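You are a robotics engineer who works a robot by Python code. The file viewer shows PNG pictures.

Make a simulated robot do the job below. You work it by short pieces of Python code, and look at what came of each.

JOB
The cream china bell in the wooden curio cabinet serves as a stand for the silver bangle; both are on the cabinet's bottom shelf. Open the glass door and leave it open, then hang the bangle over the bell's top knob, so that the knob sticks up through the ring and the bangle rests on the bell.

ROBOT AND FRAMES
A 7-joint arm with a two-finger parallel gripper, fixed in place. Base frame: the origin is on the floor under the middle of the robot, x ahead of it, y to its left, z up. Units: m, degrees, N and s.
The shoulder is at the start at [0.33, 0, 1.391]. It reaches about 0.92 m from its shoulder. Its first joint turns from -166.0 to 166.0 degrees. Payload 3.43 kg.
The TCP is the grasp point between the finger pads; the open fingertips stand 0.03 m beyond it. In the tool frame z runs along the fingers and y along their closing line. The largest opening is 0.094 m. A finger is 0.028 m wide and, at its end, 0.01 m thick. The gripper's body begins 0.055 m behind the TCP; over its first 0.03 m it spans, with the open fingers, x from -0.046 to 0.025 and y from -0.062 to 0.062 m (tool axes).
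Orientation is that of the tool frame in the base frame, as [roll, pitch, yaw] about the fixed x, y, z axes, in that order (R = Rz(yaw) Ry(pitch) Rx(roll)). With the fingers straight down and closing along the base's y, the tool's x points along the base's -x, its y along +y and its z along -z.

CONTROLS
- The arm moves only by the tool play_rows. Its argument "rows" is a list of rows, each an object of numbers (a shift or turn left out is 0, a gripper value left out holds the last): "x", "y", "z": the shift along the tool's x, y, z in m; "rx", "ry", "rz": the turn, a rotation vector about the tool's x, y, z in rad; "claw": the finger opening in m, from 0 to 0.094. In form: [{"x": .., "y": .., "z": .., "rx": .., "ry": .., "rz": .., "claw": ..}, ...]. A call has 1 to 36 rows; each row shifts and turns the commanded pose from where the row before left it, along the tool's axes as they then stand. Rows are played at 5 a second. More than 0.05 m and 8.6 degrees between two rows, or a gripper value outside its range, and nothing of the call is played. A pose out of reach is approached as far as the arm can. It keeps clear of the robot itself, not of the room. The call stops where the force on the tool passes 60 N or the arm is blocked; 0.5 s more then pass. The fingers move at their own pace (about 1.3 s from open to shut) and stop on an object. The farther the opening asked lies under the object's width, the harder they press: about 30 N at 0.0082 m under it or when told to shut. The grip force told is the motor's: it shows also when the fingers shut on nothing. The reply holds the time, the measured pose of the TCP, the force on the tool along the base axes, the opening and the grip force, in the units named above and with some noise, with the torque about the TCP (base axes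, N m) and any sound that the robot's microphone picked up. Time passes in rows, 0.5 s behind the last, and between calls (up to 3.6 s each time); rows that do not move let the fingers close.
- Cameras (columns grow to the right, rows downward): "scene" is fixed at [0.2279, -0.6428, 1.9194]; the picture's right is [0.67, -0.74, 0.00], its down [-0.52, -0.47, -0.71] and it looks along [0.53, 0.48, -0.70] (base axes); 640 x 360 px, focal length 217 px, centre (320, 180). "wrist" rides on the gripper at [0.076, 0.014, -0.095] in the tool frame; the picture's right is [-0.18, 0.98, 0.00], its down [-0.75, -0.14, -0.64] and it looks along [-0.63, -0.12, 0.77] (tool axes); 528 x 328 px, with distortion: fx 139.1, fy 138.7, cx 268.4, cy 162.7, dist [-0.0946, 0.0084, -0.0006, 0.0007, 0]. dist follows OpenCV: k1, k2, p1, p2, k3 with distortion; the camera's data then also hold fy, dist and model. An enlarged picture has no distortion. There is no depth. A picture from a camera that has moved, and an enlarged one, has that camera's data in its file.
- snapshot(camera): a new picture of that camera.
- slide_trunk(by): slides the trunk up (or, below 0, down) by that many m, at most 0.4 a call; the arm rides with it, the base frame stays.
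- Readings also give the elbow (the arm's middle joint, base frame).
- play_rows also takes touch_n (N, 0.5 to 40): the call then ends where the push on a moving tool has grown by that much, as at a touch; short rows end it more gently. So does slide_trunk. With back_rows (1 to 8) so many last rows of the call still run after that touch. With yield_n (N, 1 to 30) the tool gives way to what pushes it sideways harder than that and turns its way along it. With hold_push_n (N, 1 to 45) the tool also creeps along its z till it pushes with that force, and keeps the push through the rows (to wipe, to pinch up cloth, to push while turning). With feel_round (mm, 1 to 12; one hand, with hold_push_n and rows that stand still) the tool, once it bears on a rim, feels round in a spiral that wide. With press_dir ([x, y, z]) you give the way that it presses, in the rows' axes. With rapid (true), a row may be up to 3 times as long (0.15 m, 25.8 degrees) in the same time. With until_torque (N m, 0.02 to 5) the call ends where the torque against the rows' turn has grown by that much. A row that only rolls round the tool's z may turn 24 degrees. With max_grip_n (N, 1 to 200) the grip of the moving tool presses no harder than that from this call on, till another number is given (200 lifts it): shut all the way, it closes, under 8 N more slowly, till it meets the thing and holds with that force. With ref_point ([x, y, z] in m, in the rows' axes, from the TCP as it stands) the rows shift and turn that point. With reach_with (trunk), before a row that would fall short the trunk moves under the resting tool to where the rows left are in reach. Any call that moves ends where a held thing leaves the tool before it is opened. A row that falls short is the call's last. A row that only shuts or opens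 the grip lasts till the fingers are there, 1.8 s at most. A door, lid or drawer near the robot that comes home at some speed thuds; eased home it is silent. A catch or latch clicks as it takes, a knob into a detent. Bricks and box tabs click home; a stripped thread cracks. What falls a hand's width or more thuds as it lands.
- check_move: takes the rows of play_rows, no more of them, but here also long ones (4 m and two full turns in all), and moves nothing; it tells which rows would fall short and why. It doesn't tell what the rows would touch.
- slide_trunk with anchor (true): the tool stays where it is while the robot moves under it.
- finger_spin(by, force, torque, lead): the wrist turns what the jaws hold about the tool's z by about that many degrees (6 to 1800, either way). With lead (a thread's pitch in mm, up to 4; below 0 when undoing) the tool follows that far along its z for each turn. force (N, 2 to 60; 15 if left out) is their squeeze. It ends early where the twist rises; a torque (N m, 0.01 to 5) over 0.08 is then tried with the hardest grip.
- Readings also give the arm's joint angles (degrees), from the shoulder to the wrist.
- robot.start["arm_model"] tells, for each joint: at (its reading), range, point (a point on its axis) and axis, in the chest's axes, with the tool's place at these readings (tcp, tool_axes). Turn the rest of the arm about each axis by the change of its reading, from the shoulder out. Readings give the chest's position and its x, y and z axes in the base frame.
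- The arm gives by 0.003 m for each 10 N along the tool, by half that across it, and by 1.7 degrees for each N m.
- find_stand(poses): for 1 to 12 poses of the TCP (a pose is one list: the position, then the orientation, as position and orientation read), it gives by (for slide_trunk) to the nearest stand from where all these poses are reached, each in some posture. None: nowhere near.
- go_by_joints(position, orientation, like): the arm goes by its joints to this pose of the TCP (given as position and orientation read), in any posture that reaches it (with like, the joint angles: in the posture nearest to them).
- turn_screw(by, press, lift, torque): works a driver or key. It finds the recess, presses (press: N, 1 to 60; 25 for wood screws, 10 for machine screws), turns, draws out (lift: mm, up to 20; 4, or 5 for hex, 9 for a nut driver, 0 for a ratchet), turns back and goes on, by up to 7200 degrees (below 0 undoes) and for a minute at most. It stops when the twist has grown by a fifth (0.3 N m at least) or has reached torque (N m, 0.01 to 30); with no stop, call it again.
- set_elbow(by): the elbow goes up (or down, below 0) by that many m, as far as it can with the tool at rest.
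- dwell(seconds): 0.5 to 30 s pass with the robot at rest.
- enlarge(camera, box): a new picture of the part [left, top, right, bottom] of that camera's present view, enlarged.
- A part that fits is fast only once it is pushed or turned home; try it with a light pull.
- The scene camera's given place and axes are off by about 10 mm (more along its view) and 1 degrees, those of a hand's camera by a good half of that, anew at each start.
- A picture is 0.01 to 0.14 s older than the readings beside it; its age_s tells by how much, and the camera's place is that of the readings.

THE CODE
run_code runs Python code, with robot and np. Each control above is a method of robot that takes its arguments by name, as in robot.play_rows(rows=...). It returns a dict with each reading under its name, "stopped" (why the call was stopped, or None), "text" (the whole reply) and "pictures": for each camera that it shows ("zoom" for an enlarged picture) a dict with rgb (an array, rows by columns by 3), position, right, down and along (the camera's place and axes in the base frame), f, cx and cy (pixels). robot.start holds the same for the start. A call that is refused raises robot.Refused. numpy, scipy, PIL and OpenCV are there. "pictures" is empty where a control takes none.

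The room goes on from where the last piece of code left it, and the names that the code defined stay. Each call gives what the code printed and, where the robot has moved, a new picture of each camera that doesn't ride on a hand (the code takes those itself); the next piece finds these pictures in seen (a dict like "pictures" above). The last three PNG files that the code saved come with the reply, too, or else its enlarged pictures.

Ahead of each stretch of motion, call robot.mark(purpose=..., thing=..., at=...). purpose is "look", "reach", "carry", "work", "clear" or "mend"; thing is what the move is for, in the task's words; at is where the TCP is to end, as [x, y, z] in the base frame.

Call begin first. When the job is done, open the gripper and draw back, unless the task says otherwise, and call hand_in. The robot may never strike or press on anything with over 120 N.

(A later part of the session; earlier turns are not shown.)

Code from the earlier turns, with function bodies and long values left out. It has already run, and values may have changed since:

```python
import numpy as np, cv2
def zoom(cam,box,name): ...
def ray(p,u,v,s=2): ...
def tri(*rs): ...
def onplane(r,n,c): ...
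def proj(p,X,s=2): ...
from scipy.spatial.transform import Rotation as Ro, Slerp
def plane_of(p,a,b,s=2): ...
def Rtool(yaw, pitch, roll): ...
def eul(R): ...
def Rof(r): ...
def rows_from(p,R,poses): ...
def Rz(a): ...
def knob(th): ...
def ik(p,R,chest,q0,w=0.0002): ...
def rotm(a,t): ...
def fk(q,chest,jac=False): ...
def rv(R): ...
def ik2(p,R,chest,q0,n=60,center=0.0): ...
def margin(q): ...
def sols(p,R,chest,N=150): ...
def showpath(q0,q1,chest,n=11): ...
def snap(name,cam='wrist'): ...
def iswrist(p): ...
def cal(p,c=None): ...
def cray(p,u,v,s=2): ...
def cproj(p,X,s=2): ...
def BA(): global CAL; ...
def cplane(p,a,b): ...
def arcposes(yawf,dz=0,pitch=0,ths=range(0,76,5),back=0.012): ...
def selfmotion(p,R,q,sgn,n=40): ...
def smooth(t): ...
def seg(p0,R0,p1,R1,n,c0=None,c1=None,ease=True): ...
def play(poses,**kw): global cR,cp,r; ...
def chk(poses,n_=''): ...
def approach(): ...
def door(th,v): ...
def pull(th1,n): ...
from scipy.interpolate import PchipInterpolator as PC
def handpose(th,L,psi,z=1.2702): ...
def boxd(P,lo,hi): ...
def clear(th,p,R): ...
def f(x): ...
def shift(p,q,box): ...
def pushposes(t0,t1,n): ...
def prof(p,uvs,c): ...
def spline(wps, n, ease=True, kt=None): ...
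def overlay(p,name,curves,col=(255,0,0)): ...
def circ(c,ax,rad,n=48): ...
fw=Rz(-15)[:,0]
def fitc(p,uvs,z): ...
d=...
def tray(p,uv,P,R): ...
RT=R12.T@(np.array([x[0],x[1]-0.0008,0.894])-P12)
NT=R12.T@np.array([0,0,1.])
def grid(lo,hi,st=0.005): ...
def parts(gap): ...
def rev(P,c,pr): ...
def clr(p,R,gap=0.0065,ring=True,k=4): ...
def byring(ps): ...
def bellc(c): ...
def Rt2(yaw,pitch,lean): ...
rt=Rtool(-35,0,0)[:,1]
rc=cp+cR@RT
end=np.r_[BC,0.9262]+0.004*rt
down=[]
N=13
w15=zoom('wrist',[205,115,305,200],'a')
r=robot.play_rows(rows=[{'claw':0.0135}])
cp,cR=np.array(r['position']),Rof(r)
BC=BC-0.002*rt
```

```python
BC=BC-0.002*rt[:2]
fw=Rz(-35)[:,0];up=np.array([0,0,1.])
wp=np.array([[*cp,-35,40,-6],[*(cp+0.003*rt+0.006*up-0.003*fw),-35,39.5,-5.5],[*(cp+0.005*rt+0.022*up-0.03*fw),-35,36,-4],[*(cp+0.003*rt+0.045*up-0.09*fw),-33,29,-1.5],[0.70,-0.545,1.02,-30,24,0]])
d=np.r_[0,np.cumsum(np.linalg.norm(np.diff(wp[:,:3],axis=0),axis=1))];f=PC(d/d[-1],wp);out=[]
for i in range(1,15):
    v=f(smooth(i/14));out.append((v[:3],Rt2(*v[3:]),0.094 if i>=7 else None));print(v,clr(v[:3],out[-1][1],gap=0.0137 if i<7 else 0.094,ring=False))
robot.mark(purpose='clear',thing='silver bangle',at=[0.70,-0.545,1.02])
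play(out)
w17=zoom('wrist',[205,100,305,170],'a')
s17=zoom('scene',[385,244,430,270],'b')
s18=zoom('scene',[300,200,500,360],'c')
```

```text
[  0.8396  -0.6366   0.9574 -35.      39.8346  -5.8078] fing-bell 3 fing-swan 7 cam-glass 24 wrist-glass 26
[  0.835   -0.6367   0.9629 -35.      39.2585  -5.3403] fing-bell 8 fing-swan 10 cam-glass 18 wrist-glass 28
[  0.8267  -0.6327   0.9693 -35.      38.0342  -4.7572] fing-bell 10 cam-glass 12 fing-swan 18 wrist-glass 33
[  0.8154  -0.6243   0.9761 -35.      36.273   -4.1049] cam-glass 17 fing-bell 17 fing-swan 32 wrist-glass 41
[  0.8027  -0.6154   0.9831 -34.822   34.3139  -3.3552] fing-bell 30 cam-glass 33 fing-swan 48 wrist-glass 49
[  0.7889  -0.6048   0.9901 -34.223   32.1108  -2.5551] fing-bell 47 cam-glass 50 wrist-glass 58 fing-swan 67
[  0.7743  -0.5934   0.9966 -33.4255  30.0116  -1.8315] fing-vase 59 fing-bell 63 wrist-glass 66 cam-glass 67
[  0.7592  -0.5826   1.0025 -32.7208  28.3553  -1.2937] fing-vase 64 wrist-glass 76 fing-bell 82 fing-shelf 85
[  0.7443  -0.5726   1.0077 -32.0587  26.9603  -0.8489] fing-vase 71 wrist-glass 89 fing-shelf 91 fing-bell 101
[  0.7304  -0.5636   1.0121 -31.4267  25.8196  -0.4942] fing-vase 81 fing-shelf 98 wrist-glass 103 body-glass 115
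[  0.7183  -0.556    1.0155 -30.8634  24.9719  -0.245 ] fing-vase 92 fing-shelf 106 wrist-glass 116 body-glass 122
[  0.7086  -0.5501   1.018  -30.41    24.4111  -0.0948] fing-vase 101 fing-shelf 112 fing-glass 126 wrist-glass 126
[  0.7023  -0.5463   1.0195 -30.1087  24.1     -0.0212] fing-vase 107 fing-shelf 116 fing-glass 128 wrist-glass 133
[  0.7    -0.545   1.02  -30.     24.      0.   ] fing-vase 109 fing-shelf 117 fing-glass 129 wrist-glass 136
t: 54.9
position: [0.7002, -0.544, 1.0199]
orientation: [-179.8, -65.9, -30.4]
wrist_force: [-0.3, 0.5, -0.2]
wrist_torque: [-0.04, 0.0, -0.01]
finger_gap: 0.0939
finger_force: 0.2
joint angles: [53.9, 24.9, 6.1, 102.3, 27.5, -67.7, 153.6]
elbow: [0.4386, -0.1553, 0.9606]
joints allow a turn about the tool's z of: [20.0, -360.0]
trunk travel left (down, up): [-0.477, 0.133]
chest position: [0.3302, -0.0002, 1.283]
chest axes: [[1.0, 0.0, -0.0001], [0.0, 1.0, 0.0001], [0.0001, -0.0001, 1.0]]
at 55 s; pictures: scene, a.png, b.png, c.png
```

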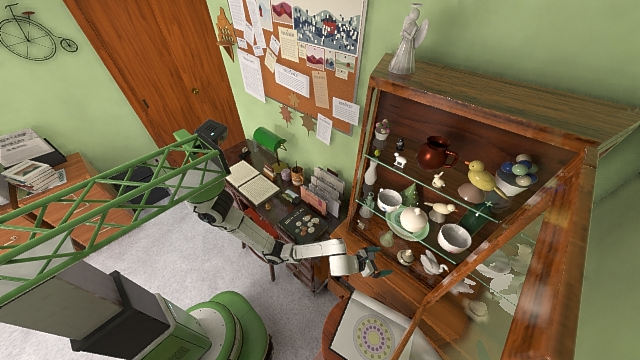

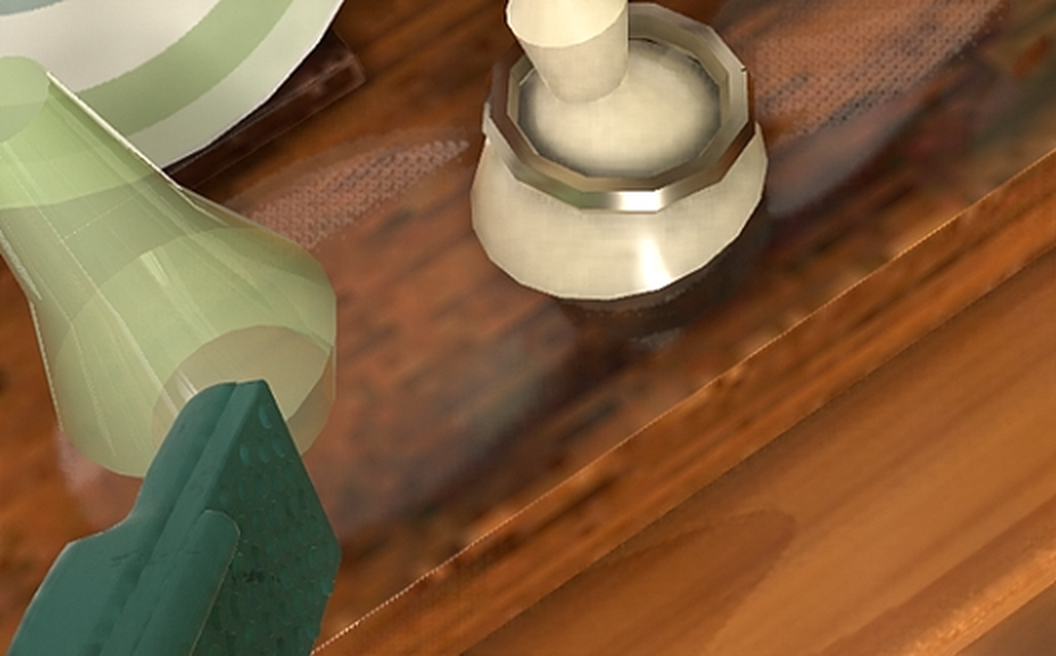

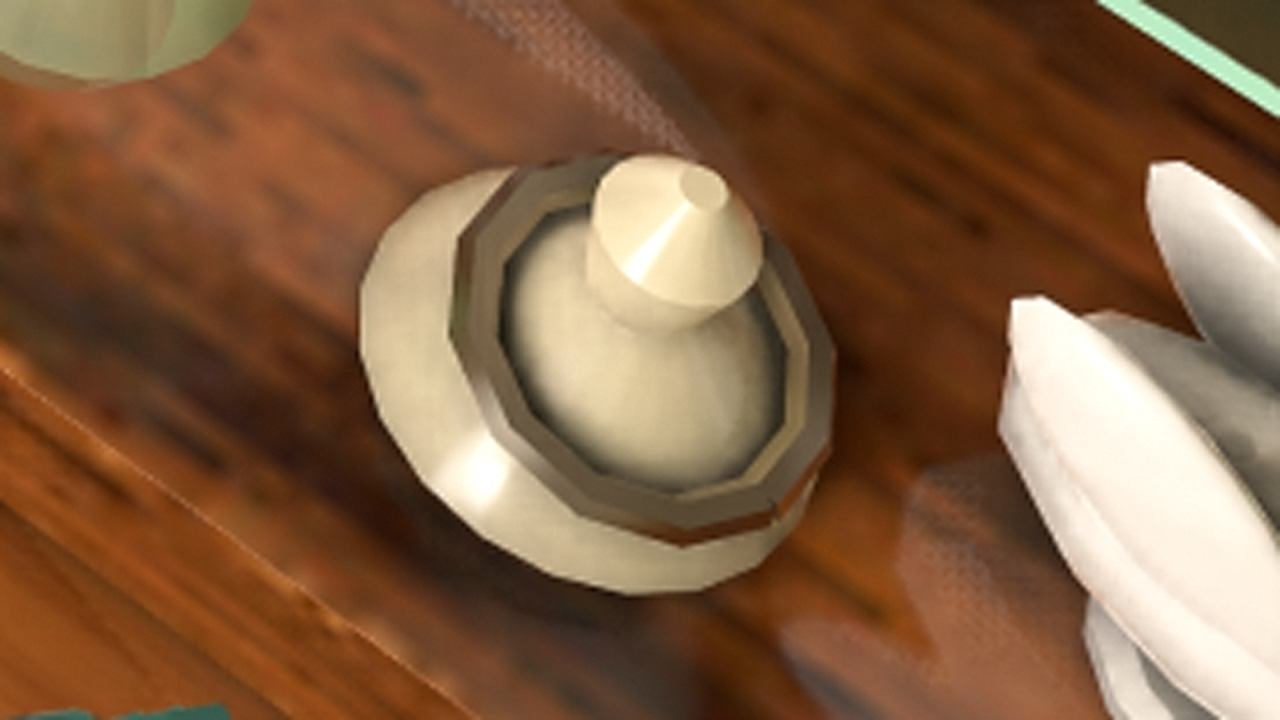

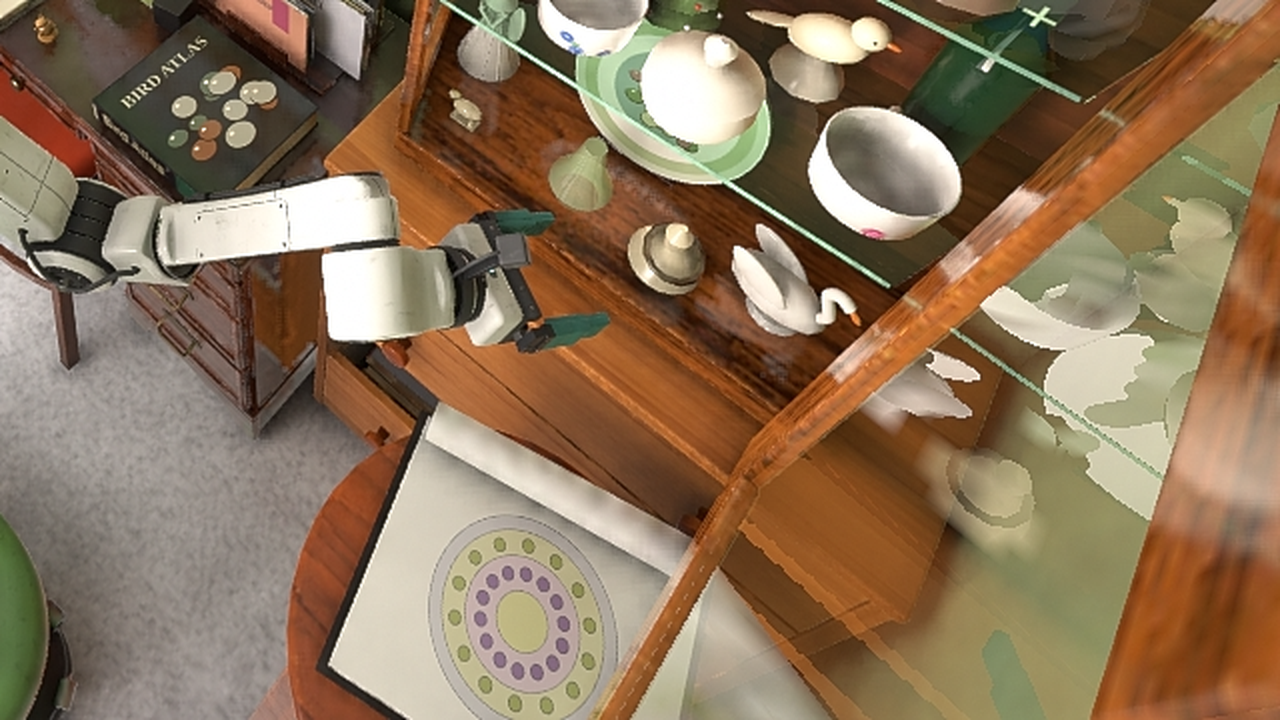

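Request:
hand_in()

```text
Handed in.
```

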